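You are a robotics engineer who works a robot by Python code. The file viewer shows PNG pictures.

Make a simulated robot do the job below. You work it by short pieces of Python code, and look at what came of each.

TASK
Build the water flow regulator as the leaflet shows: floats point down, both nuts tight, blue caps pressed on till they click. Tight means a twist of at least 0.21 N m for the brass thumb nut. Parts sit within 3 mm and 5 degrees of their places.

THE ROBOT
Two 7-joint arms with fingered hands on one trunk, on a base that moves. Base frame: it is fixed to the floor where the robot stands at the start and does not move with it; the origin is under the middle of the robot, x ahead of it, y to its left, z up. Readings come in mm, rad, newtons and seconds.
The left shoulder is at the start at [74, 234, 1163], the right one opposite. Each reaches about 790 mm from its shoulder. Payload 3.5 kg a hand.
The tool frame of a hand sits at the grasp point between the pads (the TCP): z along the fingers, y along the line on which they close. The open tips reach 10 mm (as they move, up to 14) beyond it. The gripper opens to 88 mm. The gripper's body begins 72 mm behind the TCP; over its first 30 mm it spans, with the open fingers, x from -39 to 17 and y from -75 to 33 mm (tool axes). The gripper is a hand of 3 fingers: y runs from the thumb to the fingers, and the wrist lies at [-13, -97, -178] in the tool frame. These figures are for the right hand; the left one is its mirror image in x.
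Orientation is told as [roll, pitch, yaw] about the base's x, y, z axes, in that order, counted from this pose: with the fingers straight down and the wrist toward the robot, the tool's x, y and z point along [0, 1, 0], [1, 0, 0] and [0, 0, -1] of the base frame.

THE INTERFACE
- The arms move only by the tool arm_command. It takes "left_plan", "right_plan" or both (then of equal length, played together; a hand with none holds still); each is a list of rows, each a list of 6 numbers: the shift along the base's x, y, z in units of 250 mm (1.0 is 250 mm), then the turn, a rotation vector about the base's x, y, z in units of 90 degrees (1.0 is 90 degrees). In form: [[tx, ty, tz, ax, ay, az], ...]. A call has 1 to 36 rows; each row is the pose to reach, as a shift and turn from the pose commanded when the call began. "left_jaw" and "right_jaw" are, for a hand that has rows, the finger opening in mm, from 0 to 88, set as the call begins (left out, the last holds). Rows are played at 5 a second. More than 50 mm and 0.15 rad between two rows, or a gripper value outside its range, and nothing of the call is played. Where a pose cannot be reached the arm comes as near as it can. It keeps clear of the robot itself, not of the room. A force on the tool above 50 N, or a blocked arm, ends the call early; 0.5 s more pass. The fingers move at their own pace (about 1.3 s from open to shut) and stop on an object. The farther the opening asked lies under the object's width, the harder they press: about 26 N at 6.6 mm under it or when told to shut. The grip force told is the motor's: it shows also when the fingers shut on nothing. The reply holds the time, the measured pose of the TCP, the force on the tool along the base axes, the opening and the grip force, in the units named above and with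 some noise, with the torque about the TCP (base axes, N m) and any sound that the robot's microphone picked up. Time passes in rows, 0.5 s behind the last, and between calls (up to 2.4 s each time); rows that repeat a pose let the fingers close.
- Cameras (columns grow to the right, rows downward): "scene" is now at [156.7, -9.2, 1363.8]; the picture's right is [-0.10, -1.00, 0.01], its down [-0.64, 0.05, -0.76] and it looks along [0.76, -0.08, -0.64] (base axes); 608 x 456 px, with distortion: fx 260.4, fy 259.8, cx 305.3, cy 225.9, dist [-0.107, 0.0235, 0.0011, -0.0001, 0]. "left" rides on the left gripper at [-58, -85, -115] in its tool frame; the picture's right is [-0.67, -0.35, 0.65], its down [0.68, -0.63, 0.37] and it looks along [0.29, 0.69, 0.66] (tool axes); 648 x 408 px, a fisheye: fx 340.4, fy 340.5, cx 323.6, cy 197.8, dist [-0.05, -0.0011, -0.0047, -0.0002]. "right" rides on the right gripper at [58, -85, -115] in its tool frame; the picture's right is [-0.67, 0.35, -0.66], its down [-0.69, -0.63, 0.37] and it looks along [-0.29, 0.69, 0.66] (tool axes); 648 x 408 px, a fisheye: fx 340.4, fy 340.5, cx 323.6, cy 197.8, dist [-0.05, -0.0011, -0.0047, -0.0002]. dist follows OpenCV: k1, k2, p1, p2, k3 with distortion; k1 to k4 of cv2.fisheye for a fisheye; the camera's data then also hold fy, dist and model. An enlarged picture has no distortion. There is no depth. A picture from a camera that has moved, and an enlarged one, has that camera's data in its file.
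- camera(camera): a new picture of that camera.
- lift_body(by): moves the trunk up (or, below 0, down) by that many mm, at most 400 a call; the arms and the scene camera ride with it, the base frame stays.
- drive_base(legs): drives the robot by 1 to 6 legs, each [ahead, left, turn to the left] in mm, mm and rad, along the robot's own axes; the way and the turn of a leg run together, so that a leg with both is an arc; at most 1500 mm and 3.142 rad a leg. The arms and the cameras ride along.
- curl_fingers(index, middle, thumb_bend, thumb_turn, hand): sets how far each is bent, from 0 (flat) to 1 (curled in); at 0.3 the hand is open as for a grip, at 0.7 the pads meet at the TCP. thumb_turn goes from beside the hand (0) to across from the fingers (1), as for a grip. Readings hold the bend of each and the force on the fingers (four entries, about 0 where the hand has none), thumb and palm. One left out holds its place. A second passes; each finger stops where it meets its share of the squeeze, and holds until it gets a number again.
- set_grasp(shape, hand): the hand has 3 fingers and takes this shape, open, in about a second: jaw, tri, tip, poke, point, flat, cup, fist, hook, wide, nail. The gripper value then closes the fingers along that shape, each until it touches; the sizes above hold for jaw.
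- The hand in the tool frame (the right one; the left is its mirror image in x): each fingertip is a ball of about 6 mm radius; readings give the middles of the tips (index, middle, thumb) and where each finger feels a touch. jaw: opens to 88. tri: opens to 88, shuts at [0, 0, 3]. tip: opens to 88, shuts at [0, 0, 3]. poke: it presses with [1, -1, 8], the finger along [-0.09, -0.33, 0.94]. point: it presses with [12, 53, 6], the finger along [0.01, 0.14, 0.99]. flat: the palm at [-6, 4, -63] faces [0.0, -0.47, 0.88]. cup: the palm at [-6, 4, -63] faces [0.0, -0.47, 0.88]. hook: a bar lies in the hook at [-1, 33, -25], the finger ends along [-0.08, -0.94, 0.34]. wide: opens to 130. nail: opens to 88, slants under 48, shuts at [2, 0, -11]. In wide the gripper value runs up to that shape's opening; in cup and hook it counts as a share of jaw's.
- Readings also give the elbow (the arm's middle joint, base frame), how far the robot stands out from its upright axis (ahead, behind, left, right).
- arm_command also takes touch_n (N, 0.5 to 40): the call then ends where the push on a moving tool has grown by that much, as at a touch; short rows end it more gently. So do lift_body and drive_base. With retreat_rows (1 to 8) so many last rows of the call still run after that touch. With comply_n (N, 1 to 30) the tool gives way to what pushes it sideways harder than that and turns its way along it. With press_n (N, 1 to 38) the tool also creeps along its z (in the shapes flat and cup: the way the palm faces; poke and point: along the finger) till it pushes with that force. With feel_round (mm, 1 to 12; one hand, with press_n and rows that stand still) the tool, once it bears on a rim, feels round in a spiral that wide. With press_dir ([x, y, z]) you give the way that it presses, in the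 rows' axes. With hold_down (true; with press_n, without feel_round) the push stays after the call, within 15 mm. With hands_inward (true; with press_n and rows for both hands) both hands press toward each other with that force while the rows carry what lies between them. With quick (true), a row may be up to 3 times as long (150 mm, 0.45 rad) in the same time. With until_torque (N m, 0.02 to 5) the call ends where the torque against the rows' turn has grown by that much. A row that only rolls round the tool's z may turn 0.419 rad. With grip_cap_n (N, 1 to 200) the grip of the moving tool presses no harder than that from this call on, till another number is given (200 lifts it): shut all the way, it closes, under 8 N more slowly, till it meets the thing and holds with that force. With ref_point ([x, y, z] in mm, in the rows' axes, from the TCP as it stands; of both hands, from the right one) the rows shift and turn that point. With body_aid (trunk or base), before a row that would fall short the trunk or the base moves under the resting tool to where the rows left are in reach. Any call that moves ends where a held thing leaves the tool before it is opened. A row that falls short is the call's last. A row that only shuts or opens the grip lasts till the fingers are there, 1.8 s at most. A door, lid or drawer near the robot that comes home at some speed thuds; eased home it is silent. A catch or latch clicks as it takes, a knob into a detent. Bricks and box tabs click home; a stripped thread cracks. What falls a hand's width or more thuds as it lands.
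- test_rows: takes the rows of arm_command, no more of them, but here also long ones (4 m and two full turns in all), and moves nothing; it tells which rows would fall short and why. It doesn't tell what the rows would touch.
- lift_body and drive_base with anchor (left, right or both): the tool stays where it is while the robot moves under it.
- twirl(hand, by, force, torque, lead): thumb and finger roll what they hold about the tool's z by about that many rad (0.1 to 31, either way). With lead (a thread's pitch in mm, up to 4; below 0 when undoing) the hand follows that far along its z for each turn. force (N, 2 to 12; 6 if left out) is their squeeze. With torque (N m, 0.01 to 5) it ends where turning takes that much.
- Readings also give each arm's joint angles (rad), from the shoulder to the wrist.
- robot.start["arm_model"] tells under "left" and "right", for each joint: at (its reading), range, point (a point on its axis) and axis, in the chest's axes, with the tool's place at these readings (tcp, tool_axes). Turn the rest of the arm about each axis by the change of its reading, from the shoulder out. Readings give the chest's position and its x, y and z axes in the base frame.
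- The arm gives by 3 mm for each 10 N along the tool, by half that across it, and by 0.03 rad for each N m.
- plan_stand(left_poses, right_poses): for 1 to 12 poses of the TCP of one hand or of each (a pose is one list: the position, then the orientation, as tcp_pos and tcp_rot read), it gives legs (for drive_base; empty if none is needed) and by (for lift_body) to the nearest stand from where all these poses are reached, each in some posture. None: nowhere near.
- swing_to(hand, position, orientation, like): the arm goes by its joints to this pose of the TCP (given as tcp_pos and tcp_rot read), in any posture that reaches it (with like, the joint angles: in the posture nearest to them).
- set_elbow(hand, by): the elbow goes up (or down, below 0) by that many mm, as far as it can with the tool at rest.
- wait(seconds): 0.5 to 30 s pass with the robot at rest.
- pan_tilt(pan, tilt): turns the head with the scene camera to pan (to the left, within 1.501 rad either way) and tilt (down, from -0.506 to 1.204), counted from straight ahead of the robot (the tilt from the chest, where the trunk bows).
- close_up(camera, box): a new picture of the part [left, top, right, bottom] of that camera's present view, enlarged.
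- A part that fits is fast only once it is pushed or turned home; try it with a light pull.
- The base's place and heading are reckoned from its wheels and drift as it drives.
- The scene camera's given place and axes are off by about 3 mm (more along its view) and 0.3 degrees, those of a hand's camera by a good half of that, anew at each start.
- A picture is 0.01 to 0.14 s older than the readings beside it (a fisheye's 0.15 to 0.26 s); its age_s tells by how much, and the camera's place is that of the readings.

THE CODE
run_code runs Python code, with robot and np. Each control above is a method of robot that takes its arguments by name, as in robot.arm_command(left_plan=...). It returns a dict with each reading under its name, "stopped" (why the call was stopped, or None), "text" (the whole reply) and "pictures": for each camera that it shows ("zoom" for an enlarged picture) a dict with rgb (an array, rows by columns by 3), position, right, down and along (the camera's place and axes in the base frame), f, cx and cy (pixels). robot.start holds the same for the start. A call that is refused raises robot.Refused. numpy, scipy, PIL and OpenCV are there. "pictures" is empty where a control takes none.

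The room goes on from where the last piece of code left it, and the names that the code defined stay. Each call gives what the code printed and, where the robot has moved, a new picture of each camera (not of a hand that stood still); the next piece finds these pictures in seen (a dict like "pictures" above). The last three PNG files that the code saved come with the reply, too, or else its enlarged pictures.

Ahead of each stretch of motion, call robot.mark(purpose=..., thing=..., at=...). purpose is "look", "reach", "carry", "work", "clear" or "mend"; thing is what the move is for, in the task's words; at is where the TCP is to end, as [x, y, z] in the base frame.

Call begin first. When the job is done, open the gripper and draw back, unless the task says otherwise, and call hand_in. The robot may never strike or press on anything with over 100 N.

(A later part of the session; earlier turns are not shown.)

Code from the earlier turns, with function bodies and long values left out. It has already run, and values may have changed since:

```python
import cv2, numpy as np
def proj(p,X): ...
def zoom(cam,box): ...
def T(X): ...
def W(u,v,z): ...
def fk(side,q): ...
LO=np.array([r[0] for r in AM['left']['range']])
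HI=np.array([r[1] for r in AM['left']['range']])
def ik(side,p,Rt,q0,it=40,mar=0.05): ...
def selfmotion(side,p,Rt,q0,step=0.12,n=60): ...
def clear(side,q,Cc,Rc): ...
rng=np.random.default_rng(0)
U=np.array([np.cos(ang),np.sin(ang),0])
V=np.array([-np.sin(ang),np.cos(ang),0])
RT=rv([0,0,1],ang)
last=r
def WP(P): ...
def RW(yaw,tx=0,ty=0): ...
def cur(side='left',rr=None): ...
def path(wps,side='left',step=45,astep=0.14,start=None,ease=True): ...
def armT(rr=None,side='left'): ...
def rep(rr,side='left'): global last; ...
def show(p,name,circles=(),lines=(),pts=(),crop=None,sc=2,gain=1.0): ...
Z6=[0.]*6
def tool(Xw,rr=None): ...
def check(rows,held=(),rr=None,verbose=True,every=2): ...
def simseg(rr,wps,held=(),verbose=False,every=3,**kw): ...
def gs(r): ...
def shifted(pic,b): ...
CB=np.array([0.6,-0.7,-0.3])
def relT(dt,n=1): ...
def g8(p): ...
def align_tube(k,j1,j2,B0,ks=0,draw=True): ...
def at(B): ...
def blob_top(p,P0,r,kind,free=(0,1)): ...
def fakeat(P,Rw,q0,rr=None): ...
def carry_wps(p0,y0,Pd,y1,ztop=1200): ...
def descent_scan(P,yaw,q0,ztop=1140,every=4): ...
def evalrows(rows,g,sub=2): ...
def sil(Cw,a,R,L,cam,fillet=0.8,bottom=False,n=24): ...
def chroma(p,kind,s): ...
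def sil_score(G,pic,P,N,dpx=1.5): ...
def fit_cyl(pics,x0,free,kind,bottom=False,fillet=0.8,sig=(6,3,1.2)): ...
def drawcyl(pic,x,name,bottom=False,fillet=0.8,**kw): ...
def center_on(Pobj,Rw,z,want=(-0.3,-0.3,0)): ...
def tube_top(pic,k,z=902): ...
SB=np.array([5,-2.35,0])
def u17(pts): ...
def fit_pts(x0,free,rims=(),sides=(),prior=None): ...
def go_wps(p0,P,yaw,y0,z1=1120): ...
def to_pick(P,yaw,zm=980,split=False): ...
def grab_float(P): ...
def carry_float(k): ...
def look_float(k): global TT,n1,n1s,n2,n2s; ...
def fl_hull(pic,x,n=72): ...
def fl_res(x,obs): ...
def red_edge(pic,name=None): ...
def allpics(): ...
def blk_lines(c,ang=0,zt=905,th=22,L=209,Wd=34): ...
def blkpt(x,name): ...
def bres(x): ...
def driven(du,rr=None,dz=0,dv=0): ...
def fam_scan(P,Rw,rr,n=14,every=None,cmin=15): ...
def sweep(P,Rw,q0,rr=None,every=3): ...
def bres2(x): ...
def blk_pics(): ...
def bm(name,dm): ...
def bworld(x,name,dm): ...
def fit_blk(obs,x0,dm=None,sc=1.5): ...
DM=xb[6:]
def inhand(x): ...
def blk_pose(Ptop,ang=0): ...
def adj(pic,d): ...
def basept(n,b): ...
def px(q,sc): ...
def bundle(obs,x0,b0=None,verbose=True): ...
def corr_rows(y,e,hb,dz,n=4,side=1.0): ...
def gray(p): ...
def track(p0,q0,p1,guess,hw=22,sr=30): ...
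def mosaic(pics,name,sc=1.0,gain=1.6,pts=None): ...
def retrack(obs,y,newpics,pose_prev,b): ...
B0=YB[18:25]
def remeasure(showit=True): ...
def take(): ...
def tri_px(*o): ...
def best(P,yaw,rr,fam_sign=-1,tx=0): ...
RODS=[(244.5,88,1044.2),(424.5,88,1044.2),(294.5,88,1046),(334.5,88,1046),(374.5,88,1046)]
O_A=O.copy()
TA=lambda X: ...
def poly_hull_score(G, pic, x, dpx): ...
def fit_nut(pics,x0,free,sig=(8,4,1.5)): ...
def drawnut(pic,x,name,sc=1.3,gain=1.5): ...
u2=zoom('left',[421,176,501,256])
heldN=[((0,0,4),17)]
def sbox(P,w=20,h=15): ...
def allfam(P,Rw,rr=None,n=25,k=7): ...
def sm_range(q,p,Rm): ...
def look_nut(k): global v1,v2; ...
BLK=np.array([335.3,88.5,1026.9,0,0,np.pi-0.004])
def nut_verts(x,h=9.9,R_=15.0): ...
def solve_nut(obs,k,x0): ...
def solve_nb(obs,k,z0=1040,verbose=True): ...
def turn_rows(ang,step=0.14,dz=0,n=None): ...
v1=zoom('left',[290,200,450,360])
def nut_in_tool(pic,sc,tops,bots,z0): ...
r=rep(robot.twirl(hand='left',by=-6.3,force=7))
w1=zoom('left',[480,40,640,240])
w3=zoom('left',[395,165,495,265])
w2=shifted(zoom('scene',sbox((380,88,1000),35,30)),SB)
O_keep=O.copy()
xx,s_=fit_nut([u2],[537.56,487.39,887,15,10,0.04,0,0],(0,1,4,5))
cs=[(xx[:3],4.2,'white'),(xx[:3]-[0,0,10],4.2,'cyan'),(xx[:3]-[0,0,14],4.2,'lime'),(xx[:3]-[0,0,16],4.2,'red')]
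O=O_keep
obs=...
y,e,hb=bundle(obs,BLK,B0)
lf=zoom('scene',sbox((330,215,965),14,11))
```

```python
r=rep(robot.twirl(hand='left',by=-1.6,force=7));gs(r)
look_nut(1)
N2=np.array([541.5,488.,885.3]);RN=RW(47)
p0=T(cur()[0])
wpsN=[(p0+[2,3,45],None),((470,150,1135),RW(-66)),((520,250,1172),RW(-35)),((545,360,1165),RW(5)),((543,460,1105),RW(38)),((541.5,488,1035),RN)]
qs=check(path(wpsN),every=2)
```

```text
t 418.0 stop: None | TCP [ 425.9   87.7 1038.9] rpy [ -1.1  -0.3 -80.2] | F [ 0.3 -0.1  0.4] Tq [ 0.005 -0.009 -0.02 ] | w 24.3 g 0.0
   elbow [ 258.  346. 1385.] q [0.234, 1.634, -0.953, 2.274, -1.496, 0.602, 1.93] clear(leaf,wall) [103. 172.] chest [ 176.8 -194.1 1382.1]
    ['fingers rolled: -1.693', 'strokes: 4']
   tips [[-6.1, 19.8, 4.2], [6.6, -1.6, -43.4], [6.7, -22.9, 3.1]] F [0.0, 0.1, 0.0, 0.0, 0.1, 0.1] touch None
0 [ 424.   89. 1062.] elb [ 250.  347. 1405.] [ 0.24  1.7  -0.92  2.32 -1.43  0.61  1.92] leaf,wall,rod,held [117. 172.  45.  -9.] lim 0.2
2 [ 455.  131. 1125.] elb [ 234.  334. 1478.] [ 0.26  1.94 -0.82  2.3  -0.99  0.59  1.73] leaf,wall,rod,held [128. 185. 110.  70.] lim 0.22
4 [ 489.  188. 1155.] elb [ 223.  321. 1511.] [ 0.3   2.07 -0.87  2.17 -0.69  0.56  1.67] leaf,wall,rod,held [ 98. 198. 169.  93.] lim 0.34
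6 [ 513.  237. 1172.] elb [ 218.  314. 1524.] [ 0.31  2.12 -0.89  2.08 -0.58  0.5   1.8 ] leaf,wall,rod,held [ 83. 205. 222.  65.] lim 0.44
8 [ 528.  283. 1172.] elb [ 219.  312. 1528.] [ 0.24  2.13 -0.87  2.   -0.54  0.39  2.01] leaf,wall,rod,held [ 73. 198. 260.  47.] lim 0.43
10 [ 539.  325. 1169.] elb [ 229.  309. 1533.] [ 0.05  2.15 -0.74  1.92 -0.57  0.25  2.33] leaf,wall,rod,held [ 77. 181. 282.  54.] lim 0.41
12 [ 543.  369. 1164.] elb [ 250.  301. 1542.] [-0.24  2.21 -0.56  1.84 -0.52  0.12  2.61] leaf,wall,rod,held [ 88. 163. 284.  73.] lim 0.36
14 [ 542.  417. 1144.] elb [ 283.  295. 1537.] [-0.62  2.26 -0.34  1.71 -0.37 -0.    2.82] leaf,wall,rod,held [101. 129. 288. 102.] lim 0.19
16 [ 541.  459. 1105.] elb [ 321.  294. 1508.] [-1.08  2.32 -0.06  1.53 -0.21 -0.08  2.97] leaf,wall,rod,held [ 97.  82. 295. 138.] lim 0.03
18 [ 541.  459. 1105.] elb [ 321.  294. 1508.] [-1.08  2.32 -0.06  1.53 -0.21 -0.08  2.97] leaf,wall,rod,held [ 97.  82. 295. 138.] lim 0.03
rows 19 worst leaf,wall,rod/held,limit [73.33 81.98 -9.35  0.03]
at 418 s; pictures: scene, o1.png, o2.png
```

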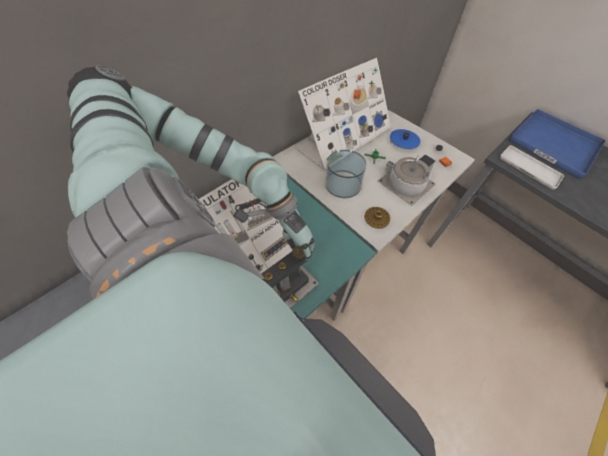

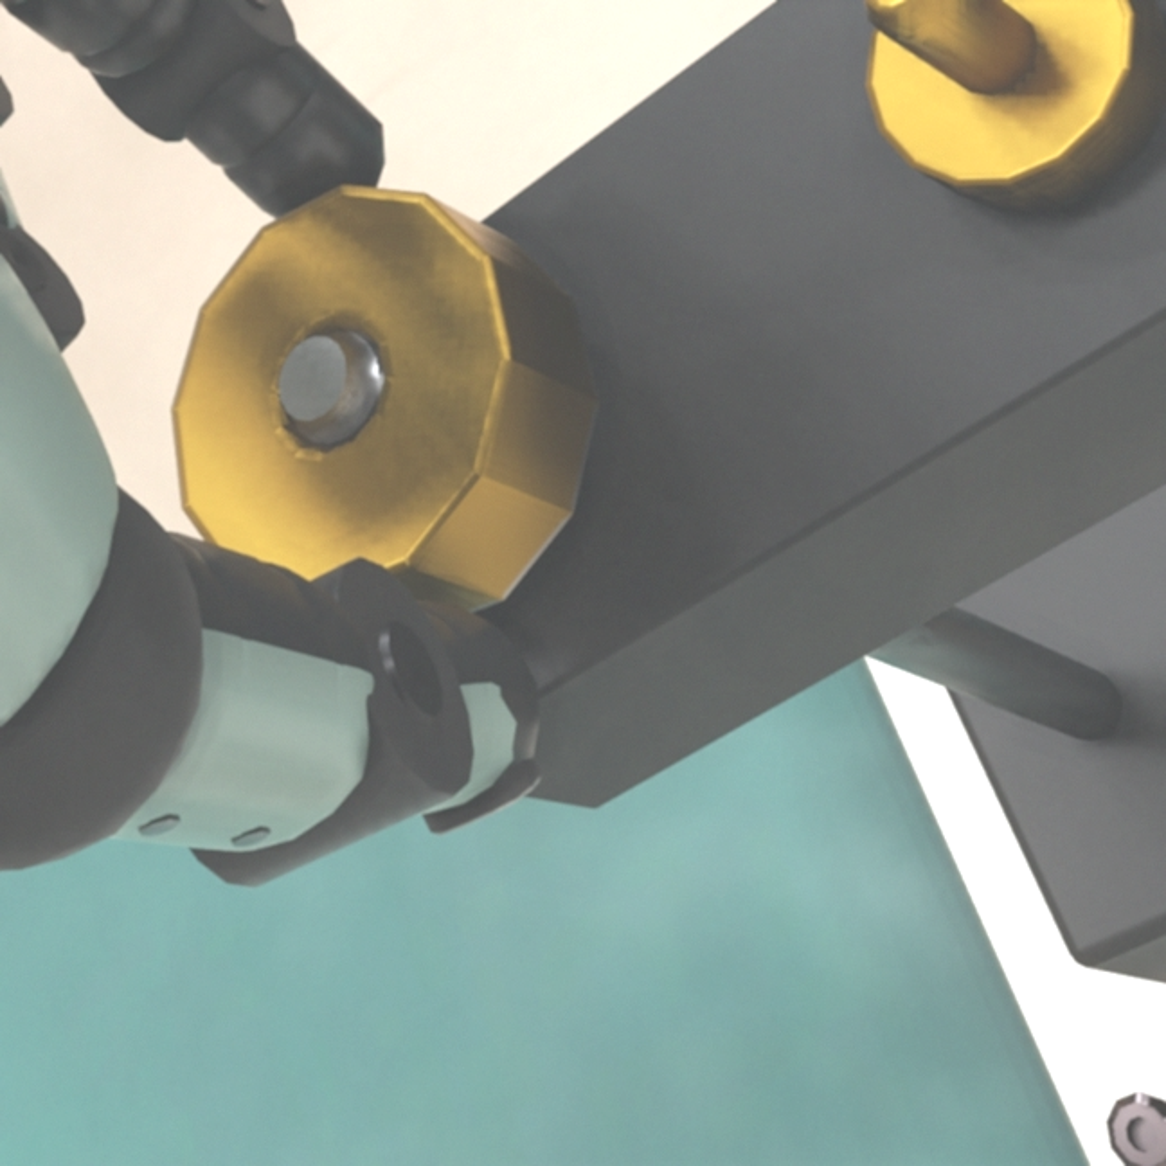

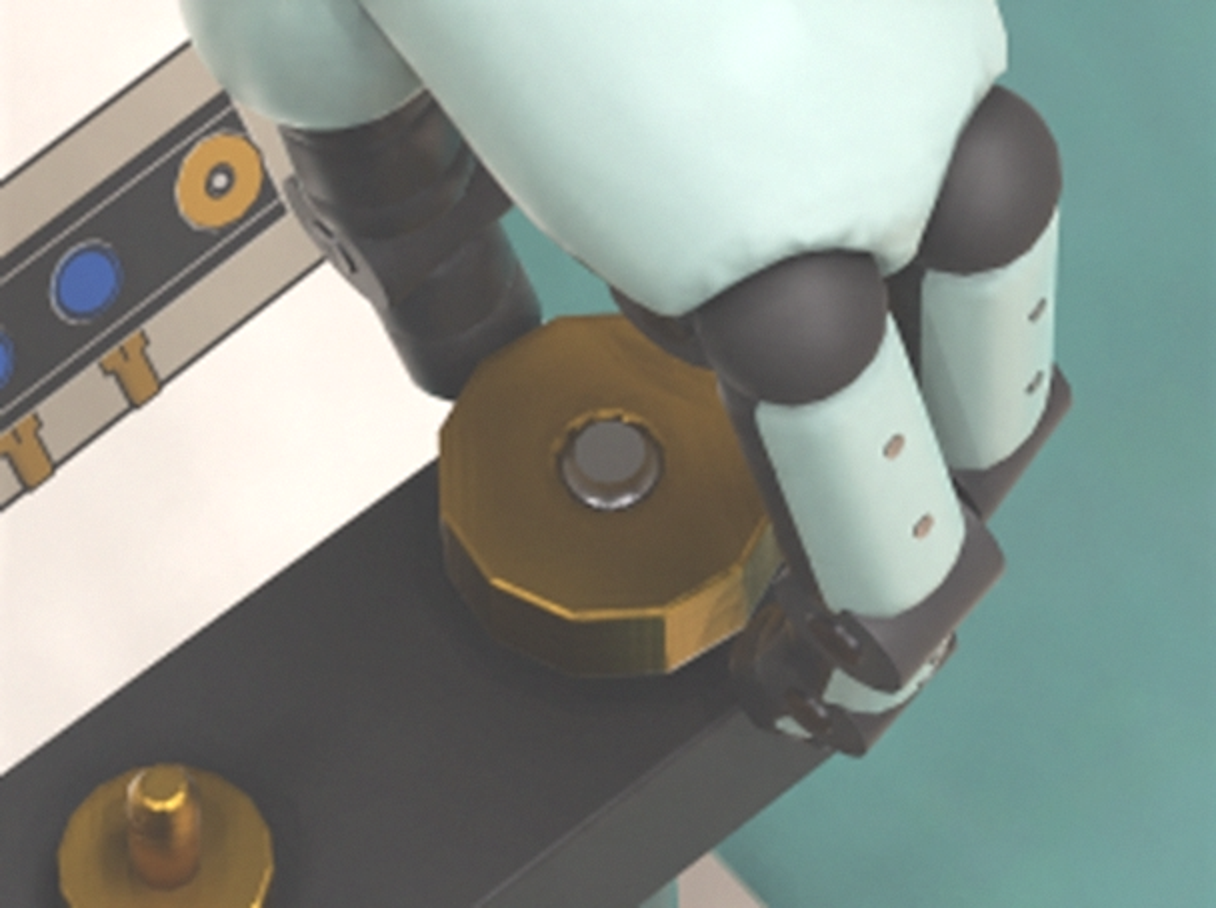

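```python
def famscan2(P,yaw,rr=None,cmin=12,k=4):
    Cc,Rc=armT(rr);Rw=RW(yaw);p=Rc.T@(np.array(P,float)-Cc);Rt=Rc.T@RT.T@Rw;fam=[]
    for i in range(12):
        q=ik('left',p,Rt,rng.uniform(LO+.1,HI-.1),80)
        if q is None or any(np.abs(np.array(f)-q).max(1).min()<0.15 for f in fam):continue
        fam.append(selfmotion('left',p,Rt,q,step=0.15))
    for f in fam:
        a=[(q,Cc+Rc@fk('left',q)[2][3],clear('left',q,Cc,Rc)) for q in f];a=[b for b in a if min(b[2])>cmin];a.sort(key=lambda b:b[0][2])
        if len(a)>3:
            print('  fam yaw',yaw)
            for q,e_,c_ in a[::max(1,len(a)//k)]: print('    ',q.round(2),e_.round(0),np.round(c_))
for yaw in (17,27,47): famscan2((541.5,488,883),yaw)
for yaw in (25,):
    RN=RW(yaw)
    wpsN=[(p0+[3,2,40],None),((500,130,1095),RW(-62)),((570,230,1098),RW(-35)),((580,340,1095),RW(-5)),((555,450,1060),RW(yaw-6)),((541.5,488,990),RN),((541.5,488,883),RN)]
    qs=check(path(wpsN),every=2)
```

```text
fam yaw 17
     [ 0.29  1.09 -0.91  0.56  2.71 -0.44 -0.99] [ 299.  299. 1237.] [28. 52.]
     [ 0.27  1.07 -0.82  0.56  2.6  -0.46 -0.94] [ 296.  298. 1234.] [26. 52.]
     [ 0.25  1.06 -0.73  0.56  2.49 -0.48 -0.89] [ 294.  297. 1231.] [24. 52.]
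     [ 0.23  1.04 -0.64  0.55  2.39 -0.5  -0.85] [ 292.  295. 1228.] [21. 52.]
     [ 0.22  1.02 -0.55  0.55  2.28 -0.52 -0.81] [ 290.  293. 1224.] [19. 52.]
     [ 0.2   1.   -0.46  0.55  2.18 -0.54 -0.77] [ 289.  291. 1220.] [16. 52.]
     [ 0.19  0.98 -0.36  0.55  2.07 -0.57 -0.74] [ 287.  289. 1216.] [12. 52.]
  fam yaw 17
     [ 0.71  1.05 -2.45  0.55  1.21  0.62  1.14] [ 360.  286. 1262.] [34. 52.]
     [ 0.56  1.13 -1.85  0.56  0.61  0.47  1.34] [ 334.  298. 1261.] [38. 52.]
     [ 0.41  1.13 -1.34  0.56 -0.04  0.42  1.66] [ 314.  301. 1251.] [35. 52.]
     [ 0.28  1.08 -0.86  0.56 -0.72  0.45  1.95] [ 297.  298. 1236.] [27. 52.]
  fam yaw 27
     [ 0.35  1.17 -1.19  0.72  2.74 -0.19 -0.78] [ 300.  309. 1258.] [37. 57.]
     [ 0.31  1.16 -1.08  0.72  2.52 -0.21 -0.62] [ 295.  309. 1254.] [35. 57.]
     [ 0.26  1.14 -0.95  0.72  2.3  -0.24 -0.48] [ 290.  307. 1248.] [32. 57.]
     [ 0.22  1.11 -0.79  0.71  2.08 -0.29 -0.36] [ 283.  305. 1241.] [28. 57.]
     [ 0.17  1.07 -0.61  0.71  1.88 -0.36 -0.27] [ 277.  301. 1231.] [22. 57.]
     [ 0.13  1.01 -0.4   0.71  1.7  -0.43 -0.23] [ 271.  295. 1219.] [14. 57.]
  fam yaw 27
     [ 0.79  1.09 -2.45  0.71 -1.45 -0.45 -1.85] [ 369.  289. 1281.] [37. 57.]
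     [ 0.7   1.15 -2.15  0.72 -1.74 -0.35 -1.85] [ 352.  299. 1281.] [40. 57.]
     [ 0.61  1.18 -1.88  0.72 -2.07 -0.26 -1.75] [ 337.  305. 1278.] [41. 57.]
     [ 0.53  1.19 -1.67  0.72 -2.41 -0.21 -1.57] [ 325.  308. 1274.] [41. 57.]
     [ 0.47  1.19 -1.51  0.72 -2.76 -0.19 -1.35] [ 317.  309. 1269.] [40. 57.]
  fam yaw 47
     [ 0.74  1.19 -2.06  0.87 -0.16 -0.15  2.95] [ 356.  302. 1296.] [33. 50.]
     [ 0.65  1.21 -1.84  0.88  0.27 -0.15  2.38] [ 341.  308. 1291.] [34. 50.]
     [ 0.52  1.23 -1.56  0.88  0.66 -0.19  1.83] [ 323.  312. 1282.] [33. 50.]
     [ 0.32  1.19 -1.11  0.87  0.91 -0.31  1.35] [ 296.  313. 1263.] [29. 50.]
     [ 0.13  1.06 -0.54  0.86  0.93 -0.48  0.97] [ 268.  301. 1228.] [12. 50.]
  fam yaw 47
     [ 0.61  1.22 -1.75  0.88 -2.79  0.16 -1.06] [ 335.  310. 1289.] [34. 50.]
     [ 0.53  1.23 -1.57  0.88 -2.58  0.19 -1.4 ] [ 323.  312. 1283.] [33. 50.]
     [ 0.42  1.22 -1.33  0.88 -2.44  0.25 -1.73] [ 309.  313. 1273.] [31. 50.]
     [ 0.29  1.18 -1.03  0.87 -2.39  0.33 -2.02] [ 292.  312. 1259.] [27. 50.]
     [ 0.18  1.11 -0.71  0.87 -2.41  0.43 -2.29] [ 276.  306. 1239.] [18. 50.]
  fam yaw 47
     [ 0.9   1.09 -2.52  0.87  2.33  0.24  0.61] [ 388.  285. 1298.] [27. 50.]
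     [ 0.88  1.11 -2.44  0.87  2.39  0.22  0.5 ] [ 382.  288. 1299.] [28. 50.]
     [ 0.85  1.13 -2.37  0.87  2.45  0.2   0.39] [ 377.  291. 1299.] [29. 50.]
     [ 0.83  1.14 -2.31  0.87  2.52  0.18  0.28] [ 373.  294. 1298.] [30. 50.]
     [ 0.81  1.15 -2.25  0.87  2.6   0.17  0.17] [ 369.  296. 1298.] [31. 50.]
     [ 0.79  1.17 -2.19  0.87  2.68  0.16  0.05] [ 365.  298. 1297.] [31. 50.]
     [ 0.77  1.18 -2.14  0.87  2.76  0.15 -0.06] [ 361.  300. 1297.] [32. 50.]
0 [ 424.   88. 1062.] elb [ 250.  347. 1404.] [ 0.24  1.7  -0.92  2.32 -1.44  0.61  1.92] leaf,wall,rod,held [117. 172.  45. -10.] lim 0.2
2 [ 476.  116. 1094.] elb [ 250.  344. 1427.] [ 0.3   1.76 -0.85  2.25 -1.31  0.59  2.04] leaf,wall,rod,held [121. 175.  91.  51.] lim 0.27
4 [ 528.  161. 1098.] elb [ 254.  344. 1424.] [ 0.33  1.75 -0.83  2.09 -1.3   0.55  2.22] leaf,wall,rod,held [ 93. 175. 143.  98.] lim 0.43
6 [ 566.  223. 1099.] elb [ 255.  344. 1423.] [ 0.33  1.74 -0.84  1.92 -1.26  0.51  2.36] leaf,wall,rod,held [ 71. 175. 198.  82.] lim 0.6
8 [ 574.  280. 1098.] elb [ 249.  343. 1434.] [ 0.31  1.78 -0.87  1.83 -1.28  0.41  2.61] leaf,wall,rod,held [ 53. 176. 225.  74.] lim 0.39
10 [ 578.  338. 1096.] elb [ 247.  343. 1437.] [ 0.32  1.8  -0.92  1.73 -1.4   0.35  2.93] leaf,wall,rod,held [ 60. 171. 246.  81.] lim 0.07
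12 [ 577.  347. 1095.] elb [ 246.  343. 1438.] [ 0.32  1.8  -0.93  1.72 -1.41  0.34  2.97] leaf,wall,rod,held [ 62. 166. 249.  82.] lim 0.03
14 [ 545.  473. 1034.] elb [ 278.  342. 1416.] [ 0.77  1.7  -1.69  1.36 -0.92  0.09  2.95] leaf,wall,rod,held [ 55.  73. 287. 153.] lim 0.06
16 [539. 488. 950.] elb [ 281.  338. 1329.] [ 0.37  1.44 -1.27  1.06 -0.8   0.12  2.69] leaf,wall,rod,held [ 57.  58. 266. 152.] lim 0.31
18 [539. 488. 884.] elb [ 289.  308. 1250.] [ 0.27  1.15 -0.97  0.71 -0.82  0.26  2.38] leaf,wall,rod,held [ 34.  58. 223. 141.] lim 0.63
rows 19 worst leaf,wall,rod/held,limit [34.12 57.56 -9.56  0.03]
at 418 s; pictures: none, as the robot has not moved
```

```python
RN=RW(17)
wpsN=[(p0+[3,2,40],None),((495,135,1098),RW(-70)),((555,235,1108),RW(-48)),((568,345,1108),RW(-24)),((552,445,1075),RW(0)),((541.5,486,1010),RW(15)),((541.5,488,965),RN)]
g=simseg(last,wpsN,verbose=True,every=2)
g=simseg(g,[((541.5,488,883),RN)],verbose=True,every=1,step=25)
print(robot.test_rows(left_plan=path(wpsN))['text'][:300])
```

```text
0 [ 424.   88. 1061.] elb [ 250.  347. 1404.] [ 0.24  1.7  -0.92  2.32 -1.44  0.61  1.92] leaf,wall,rod,held [117. 172.  45. -10.] lim 0.2
2 [ 481.  125. 1097.] elb [ 252.  344. 1425.] [ 0.3   1.75 -0.83  2.19 -1.23  0.68  1.86] leaf,wall,rod,held [115. 175.  96.  60.] lim 0.32
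4 [ 535.  192. 1107.] elb [ 252.  344. 1428.] [ 0.31  1.76 -0.79  1.96 -1.09  0.7   1.86] leaf,wall,rod,held [ 77. 175. 163.  82.] lim 0.55
6 [ 558.  263. 1109.] elb [ 247.  343. 1434.] [ 0.26  1.79 -0.78  1.79 -0.94  0.65  1.89] leaf,wall,rod,held [ 47. 176. 226.  61.] lim 0.72
8 [ 565.  335. 1109.] elb [ 243.  343. 1437.] [ 0.21  1.8  -0.79  1.63 -0.82  0.59  1.95] leaf,wall,rod,held [ 59. 142. 279.  68.] lim 0.76
10 [ 559.  404. 1097.] elb [ 241.  345. 1430.] [ 0.16  1.78 -0.82  1.47 -0.73  0.52  2.04] leaf,wall,rod,held [ 92.  97. 283. 100.] lim 0.78
12 [ 546.  460. 1063.] elb [ 244.  347. 1405.] [ 0.17  1.7  -0.89  1.32 -0.73  0.41  2.23] leaf,wall,rod,held [ 81.  67. 283. 141.] lim 0.77
14 [539. 488. 988.] elb [ 260.  344. 1347.] [ 0.23  1.51 -1.01  1.12 -0.78  0.28  2.41] leaf,wall,rod,held [ 66.  53. 272. 158.] lim 0.59
15 [539. 488. 966.] elb [ 264.  340. 1326.] [ 0.23  1.44 -1.    1.04 -0.78  0.28  2.37] leaf,wall,rod,held [ 66.  53. 265. 155.] lim 0.63
rows 16 worst leaf,wall,rod/held,limit [47.35 52.5  -9.73  0.2 ]
0 [539. 488. 956.] elb [ 266.  337. 1315.] [ 0.22  1.4  -0.98  1.   -0.78  0.29  2.34] leaf,wall,rod,held [ 66.  52. 261. 153.] lim 0.66
1 [539. 488. 935.] elb [ 270.  331. 1294.] [ 0.22  1.32 -0.94  0.92 -0.78  0.32  2.27] leaf,wall,rod,held [ 66.  53. 251. 149.] lim 0.73
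2 [539. 488. 915.] elb [ 275.  322. 1272.] [ 0.22  1.24 -0.9   0.81 -0.78  0.35  2.18] leaf,wall,rod,held [ 61.  53. 239. 146.] lim 0.78
3 [539. 488. 894.] elb [ 285.  309. 1248.] [ 0.24  1.14 -0.84  0.67 -0.78  0.41  2.07] leaf,wall,rod,held [ 40.  52. 223. 142.] lim 0.64
4 [539. 488. 884.] elb [ 292.  300. 1236.] [ 0.25  1.09 -0.82  0.59 -0.78  0.44  1.99] leaf,wall,rod,held [ 29.  53. 213. 141.] lim 0.55
rows 5 worst leaf,wall,rod/held,limit [ 28.51  52.48 140.57   0.55]
every row is in reach
left fingertips at the last pose, as now bent (base frame): [[1721.0, -127.0, 960.0], [1700.0, -113.0, 1005.0], [1681.0, -112.0, 961.0]]
at 418 s; pictures: scene
```

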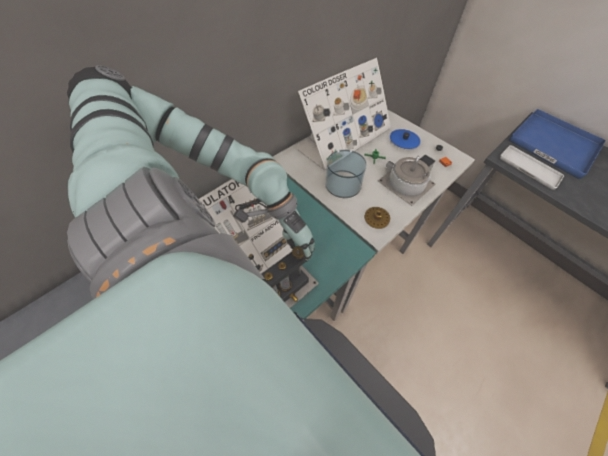

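```python
robot.mark(purpose='reach',thing='second brass thumb nut',at=list(W(541.5,488,883)))
wpsN=wpsN[:-2]+[((541.5,487,1020),RW(14)),((541.5,488,975),RN)]
rows=[Z6]+path(wpsN)
r=rep(robot.arm_command(left_plan=rows,left_jaw=50));gs(r)
def hbox(P,w=40):
    pic=robot.camera(camera='left')['pictures']['left'];c=proj(pic,WP(P));return [round(c[0]-w),round(c[1]-w),round(c[0]+w),round(c[1]+w)]
u1=zoom('left',hbox((541.5,488,881)));x,s_=fit_nut([u1],[541.5,488,885.5,15,9.9,0.04,0,0],(0,1,5));print(x.round(2),s_);drawnut(u1,x,'o1',sc=1)
Pn=center_on(x[:2],RN,884,want=(0,0,0));qs=check(path([(Pn,RN)],step=25),every=1)
```

```text
t 422.6 stop: None | TCP [541.6 486.  974.8] rpy [ 0.2  0.  17. ] | F [ 0.1 -0.5 -0.5] Tq [0.009 0.005 0.02 ] | w 49.8 g 0.0
   elbow [ 261.  341. 1341.] q [0.236, 1.477, -1.019, 1.091, -0.766, 0.267, 2.402] clear(leaf,wall) [65. 53.] chest [ 176.8 -193.4 1382.2]
    ["left joints allow a turn about the tool's z of: [0.524, 0.0]"]
   tips [[0.1, 30.7, 4.2], [6.8, -3.3, -39.7], [-0.5, -31.9, 3.4]] F [0.0, 0.0, 0.0, 0.1, 0.1, 0.0] touch None
[541.74 484.58 885.5   15.     9.9    0.04   0.     0.  ] 0.38880171436695043
0 [539. 488. 965.] elb [ 264.  341. 1326.] [ 0.23  1.44 -1.    1.05 -0.76  0.27  2.37] leaf,wall,rod,held [ 65.  53. 265. 154.] lim 0.63
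1 [539. 487. 942.] elb [ 267.  335. 1303.] [ 0.22  1.36 -0.96  0.96 -0.76  0.29  2.3 ] leaf,wall,rod,held [ 65.  54. 256. 150.] lim 0.7
2 [539. 487. 920.] elb [ 273.  326. 1278.] [ 0.21  1.27 -0.91  0.85 -0.77  0.33  2.21] leaf,wall,rod,held [ 65.  54. 243. 145.] lim 0.79
3 [539. 487. 897.] elb [ 281.  313. 1253.] [ 0.23  1.16 -0.86  0.72 -0.77  0.38  2.09] leaf,wall,rod,held [ 44.  54. 227. 141.] lim 0.68
4 [539. 487. 886.] elb [ 288.  304. 1240.] [ 0.24  1.11 -0.83  0.63 -0.77  0.42  2.02] leaf,wall,rod,held [ 32.  54. 216. 139.] lim 0.6
rows 5 worst leaf,wall,rod/held,limit [ 31.78  53.27 139.11   0.6 ]
at 423 s; pictures: scene, left, o1.png
```

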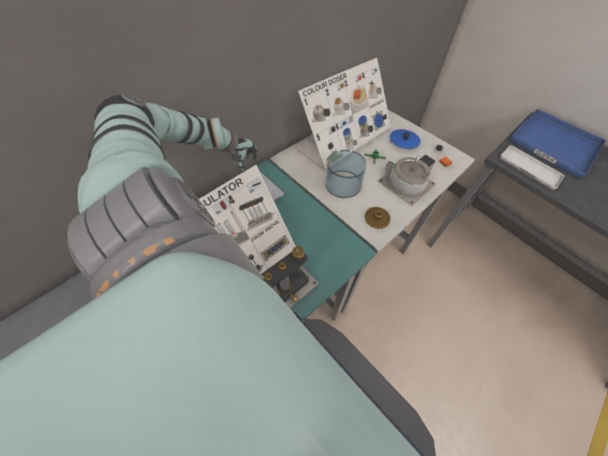

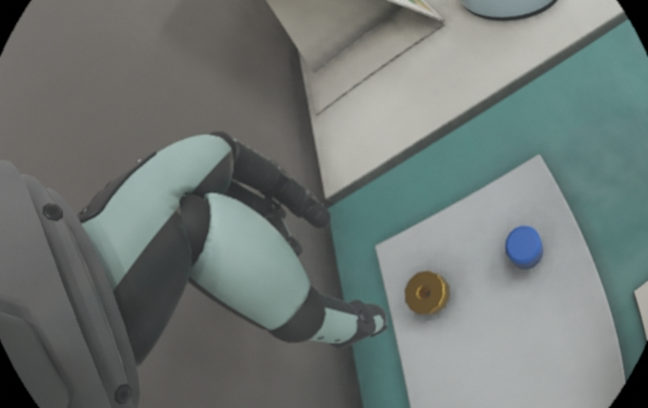

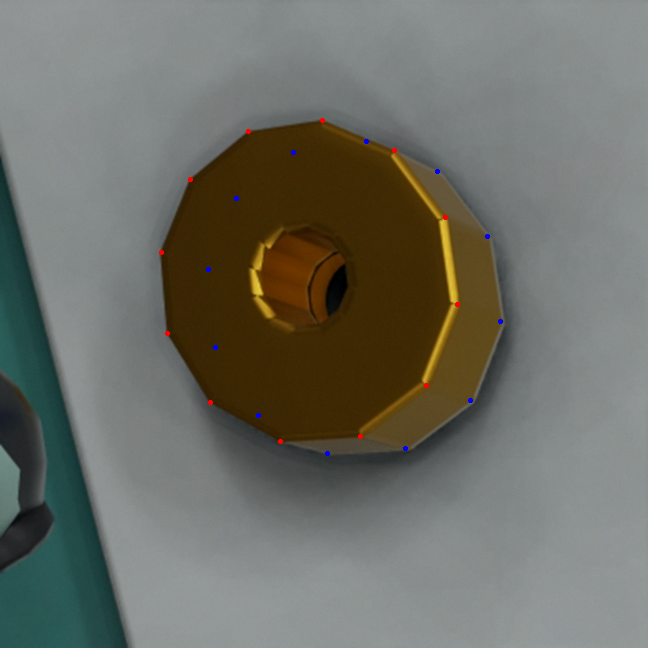

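```python
uc3b=zoom('left',hbox((540,414,880),35))
Pn=center_on((x[0]+0.3,x[1]+0.8),RN,885.5,want=(0,0,0))
r=rep(robot.arm_command(left_plan=path([(Pn,RN)],step=25)));gs(r)
u4=zoom('left',[295,205,415,325])
xa,s_=fit_nut([u4],x,(0,1,2,5));d=tool(W(*xa[:3]))+CB;print(xa.round(2),s_,d);drawnut(u4,xa,'o1',sc=1)
assert s_>0.28 and np.linalg.norm(d[:2])<7 and abs(xa[2]-885.5)<3.5
r=rep(robot.arm_command(left_plan=relT((d[0],d[1]+0.3,d[2]+2.8))*6,left_jaw=0,grip_cap_n=9));gs(r)
u4=zoom('left',[295,205,415,325]);show(u4,'o2',sc=1.3,gain=1.4)
```

```text
t 423.9 stop: None | TCP [542.9 488.7 885.6] rpy [ 0.2  0.  17. ] | F [0.2 0.2 0.2] Tq [-0.036  0.002 -0.01 ] | w 49.8 g 0.1
   elbow [ 295.  301. 1242.] q [0.253, 1.107, -0.838, 0.611, -0.754, 0.431, 2.002] clear(leaf,wall) [33. 51.] chest [ 178.4 -193.4 1382.2]
    ["left joints allow a turn about the tool's z of: [0.0, 0.0]"]
   tips [[0.1, 30.7, 4.2], [6.8, -3.3, -39.7], [-0.5, -31.9, 3.4]] F [0.1, 0.0, 0.0, 0.0, 0.0, 0.0] touch None
[541.59 487.58 882.25  15.     9.9    0.03   0.     0.  ] 0.3512552979287372 [-0.056 -2.251  3.044]
t 425.8 stop: None | TCP [538.6 488.3 878.9] rpy [ 0.3 -0.1 17. ] | F [ 0.3 -0.2  0. ] Tq [0.009 0.005 0.01 ] | w 22.1 g 8.9
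   elbow [ 295.  301. 1236.] q [0.25, 1.084, -0.822, 0.583, -0.749, 0.436, 1.969] clear(leaf,wall) [27. 52.] chest [ 178.  -193.2 1382.2]
    ["left joints allow a turn about the tool's z of: [0.0, 0.0]"]
   tips [[0.6, 15.1, 3.6], [7.3, -2.6, -43.7], [-0.4, -20.0, 1.7]] F [8.4, 0.0, 0.0, 0.1, 8.3, 0.0] touch [[0.0, 11.7, 2.8], None, [0.3, -16.1, 2.0]]
at 426 s; pictures: scene, left, o1.png, o2.png
```

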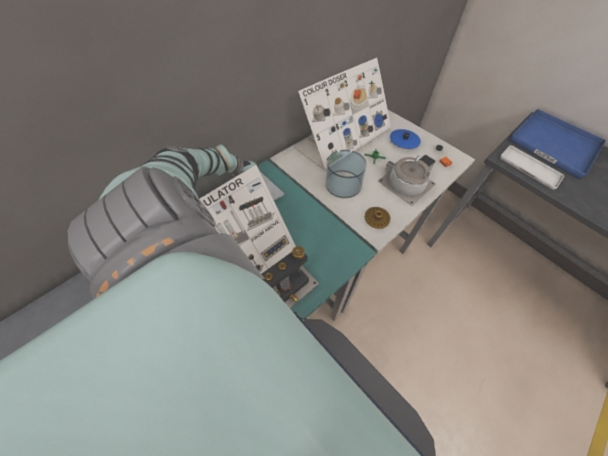

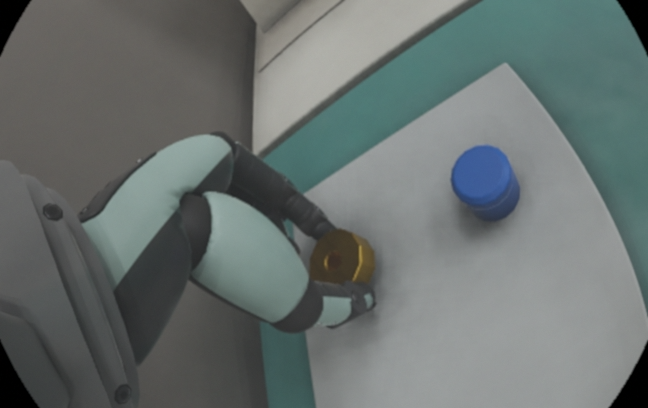

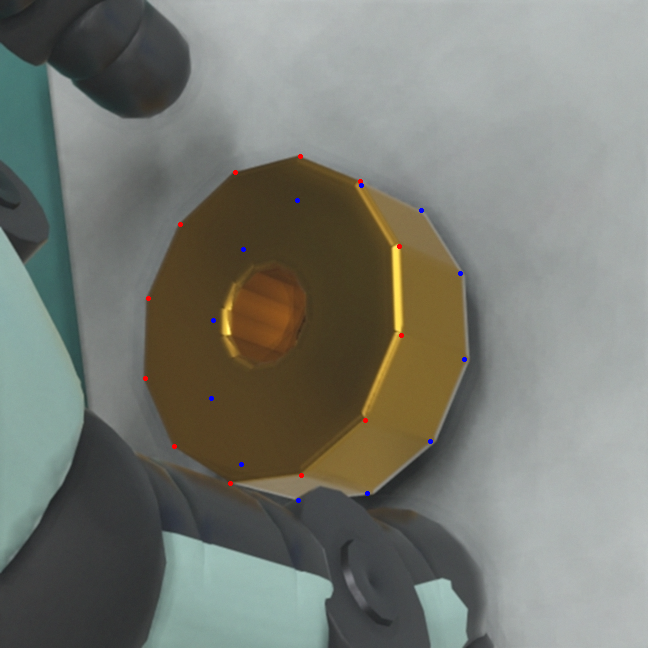

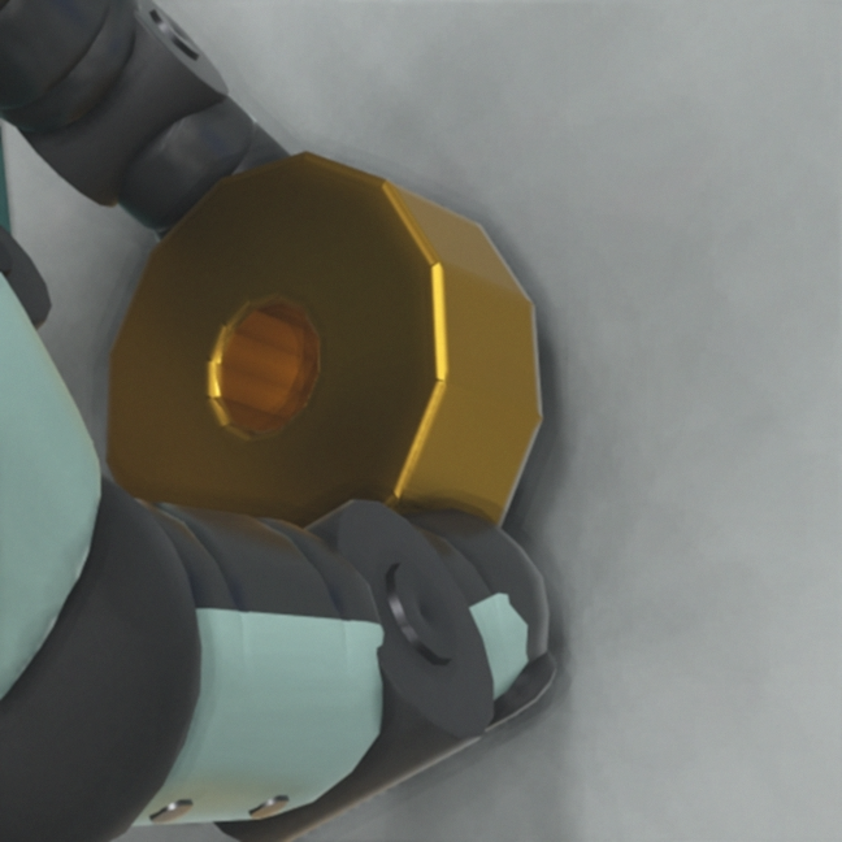

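```python
uc3c=zoom('left',[440,135,530,225])
robot.mark(purpose='carry',thing='second brass thumb nut onto the left rod',at=list(W(244.5,88,1050)))
p0=T(cur()[0])
rows=path([(p0+[1,0,110],None)],step=40);check(rows,heldN,verbose=False)
r=rep(robot.arm_command(left_plan=rows));gs(r)
wps=[((542,484,1025),RW(14)),((552,445,1078),RW(0)),((568,345,1108),RW(-24)),((555,235,1108),RW(-50)),((495,135,1098),RW(-72)),((455,100,1092),RW(-80))]
rows=path(wps);qs=check(rows,heldN,every=3)
Cc,Rc=armT();assert min(min(clear('left',q,Cc,Rc)) for q in qs)>35
r=rep(robot.arm_command(left_plan=rows));gs(r)
```

```text
rows 4 worst leaf,wall,rod/held,limit [ 47.37  52.18 143.15   0.58]
t 427.1 stop: None | TCP [540.3 487.8 988.2] rpy [ 0.3  0.  17.1] | F [-0.1  0.5 -0.6] Tq [0.013 0.055 0.02 ] | w 21.6 g 8.9
   elbow [ 261.  343. 1353.] q [0.257, 1.531, -1.065, 1.147, -0.731, 0.248, 2.417] clear(leaf,wall) [64. 54.] chest [ 178.  -193.4 1382.2]
    ["left joints allow a turn about the tool's z of: [0.698, 0.0]"]
   tips [[0.6, 15.1, 3.6], [7.7, -2.2, -49.1], [-0.4, -20.0, 1.7]] F [8.5, 0.1, 0.1, 0.1, 8.5, 0.0] touch [[0.5, 11.9, 3.1], None, [0.5, -16.3, 1.8]]
0 [ 539.  485. 1012.] elb [ 257.  347. 1370.] [ 0.25  1.59 -1.05  1.2  -0.73  0.28  2.4 ] leaf,wall,rod,held [ 67.  54. 278. 161.] lim 0.6
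3 [ 556.  419. 1092.] elb [ 242.  345. 1429.] [ 0.18  1.78 -0.86  1.45 -0.68  0.49  2.06] leaf,wall,rod,held [ 91.  88. 282. 110.] lim 0.78
6 [ 565.  317. 1110.] elb [ 246.  344. 1438.] [ 0.25  1.8  -0.82  1.67 -0.83  0.61  1.91] leaf,wall,rod,held [ 54. 153. 272.  65.] lim 0.76
9 [ 548.  216. 1109.] elb [ 255.  344. 1428.] [ 0.33  1.76 -0.82  1.89 -1.03  0.73  1.82] leaf,wall,rod,held [ 67. 175. 186.  75.] lim 0.63
12 [ 471.  113. 1096.] elb [ 256.  345. 1423.] [ 0.34  1.74 -0.87  2.23 -1.26  0.71  1.83] leaf,wall,rod,held [125. 174.  88.  48.] lim 0.29
13 [ 453.   99. 1094.] elb [ 255.  345. 1423.] [ 0.33  1.74 -0.88  2.29 -1.31  0.7   1.85] leaf,wall,rod,held [131. 174.  79.  32.] lim 0.23
rows 14 worst leaf,wall,rod/held,limit [47.62 53.79 31.73  0.23]
t 430.3 stop: None | TCP [ 454.7   99.  1094.7] rpy [ -0.1   0.2 -80. ] | F [ 0.4 -0.5 -0.9] Tq [-0.031 -0.007 -0.03 ] | w 21.6 g 9.1
   elbow [ 255.  343. 1423.] q [0.344, 1.751, -0.887, 2.29, -1.311, 0.698, 1.85] clear(leaf,wall) [132. 174.] chest [ 177.7 -193.5 1381.1]
    ["left joints allow a turn about the tool's z of: [3.316, -0.175]"]
   tips [[0.6, 15.1, 3.6], [7.7, -2.2, -49.1], [-0.4, -20.0, 1.7]] F [8.3, 0.0, 0.0, 0.0, 8.4, 0.0] touch [[0.1, 12.5, 3.4], None, [0.4, -16.2, 2.0]]
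at 430 s; pictures: scene, left, 486_zoom.png
```

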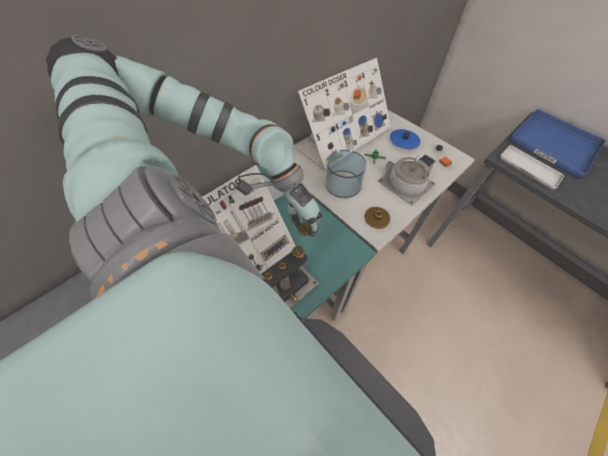

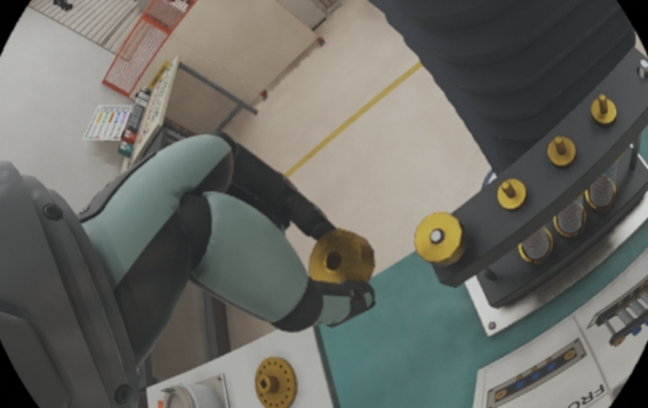

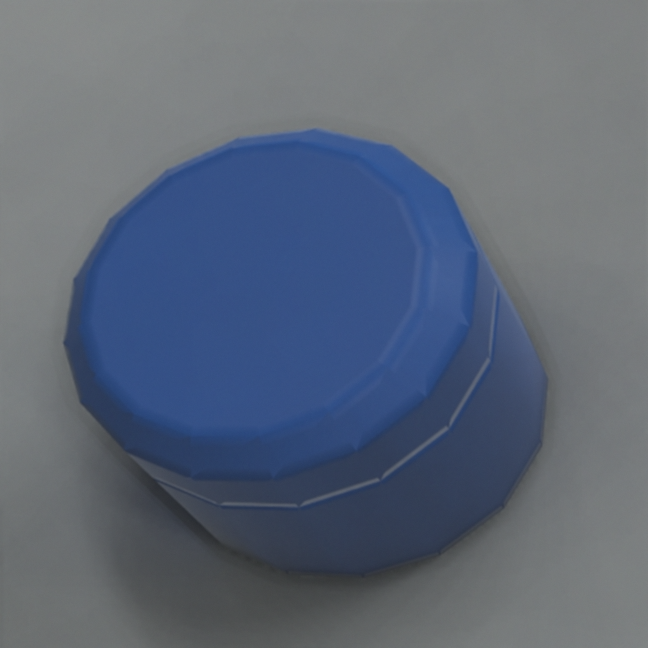

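```python
r=rep(robot.drive_base(legs=[[-198,0,0]]));gs(r)
sB=shifted(zoom('scene',sbox((334,88,985),46,44)),SB);show(sB,'o1',sc=2,gain=1.4,pts=[T(basept(n,B0)) for n in ('w-+','w--','w+-','c--','c+-','c-+')]+[RODS[0],RODS[1]])
v1=zoom('left',[290,200,450,360]);show(v1,'o2',sc=1.8,gain=1.4,pts=[RODS[0]])
```

```text
t 432.5 stop: None | TCP [ 248.4   98.4 1094.8] rpy [ -0.3   0.  -79.6] | F [ 0.   0.4 -0.9] Tq [ 0.034  0.021 -0.01 ] | w 21.6 g 8.9
   elbow [  51.  343. 1426.] q [0.344, 1.749, -0.887, 2.286, -1.304, 0.702, 1.847] clear(leaf,wall) [133. 175.] chest [ -29.5 -194.7 1381.5]
   tips [[0.6, 15.1, 3.6], [7.7, -2.2, -49.1], [-0.4, -20.0, 1.7]] F [8.4, 0.0, 0.0, 0.1, 8.4, 0.0] touch [[-0.6, 11.8, 3.3], None, [0.3, -15.7, 2.3]]
at 432 s; pictures: scene, right, left, o1.png, o2.png
```

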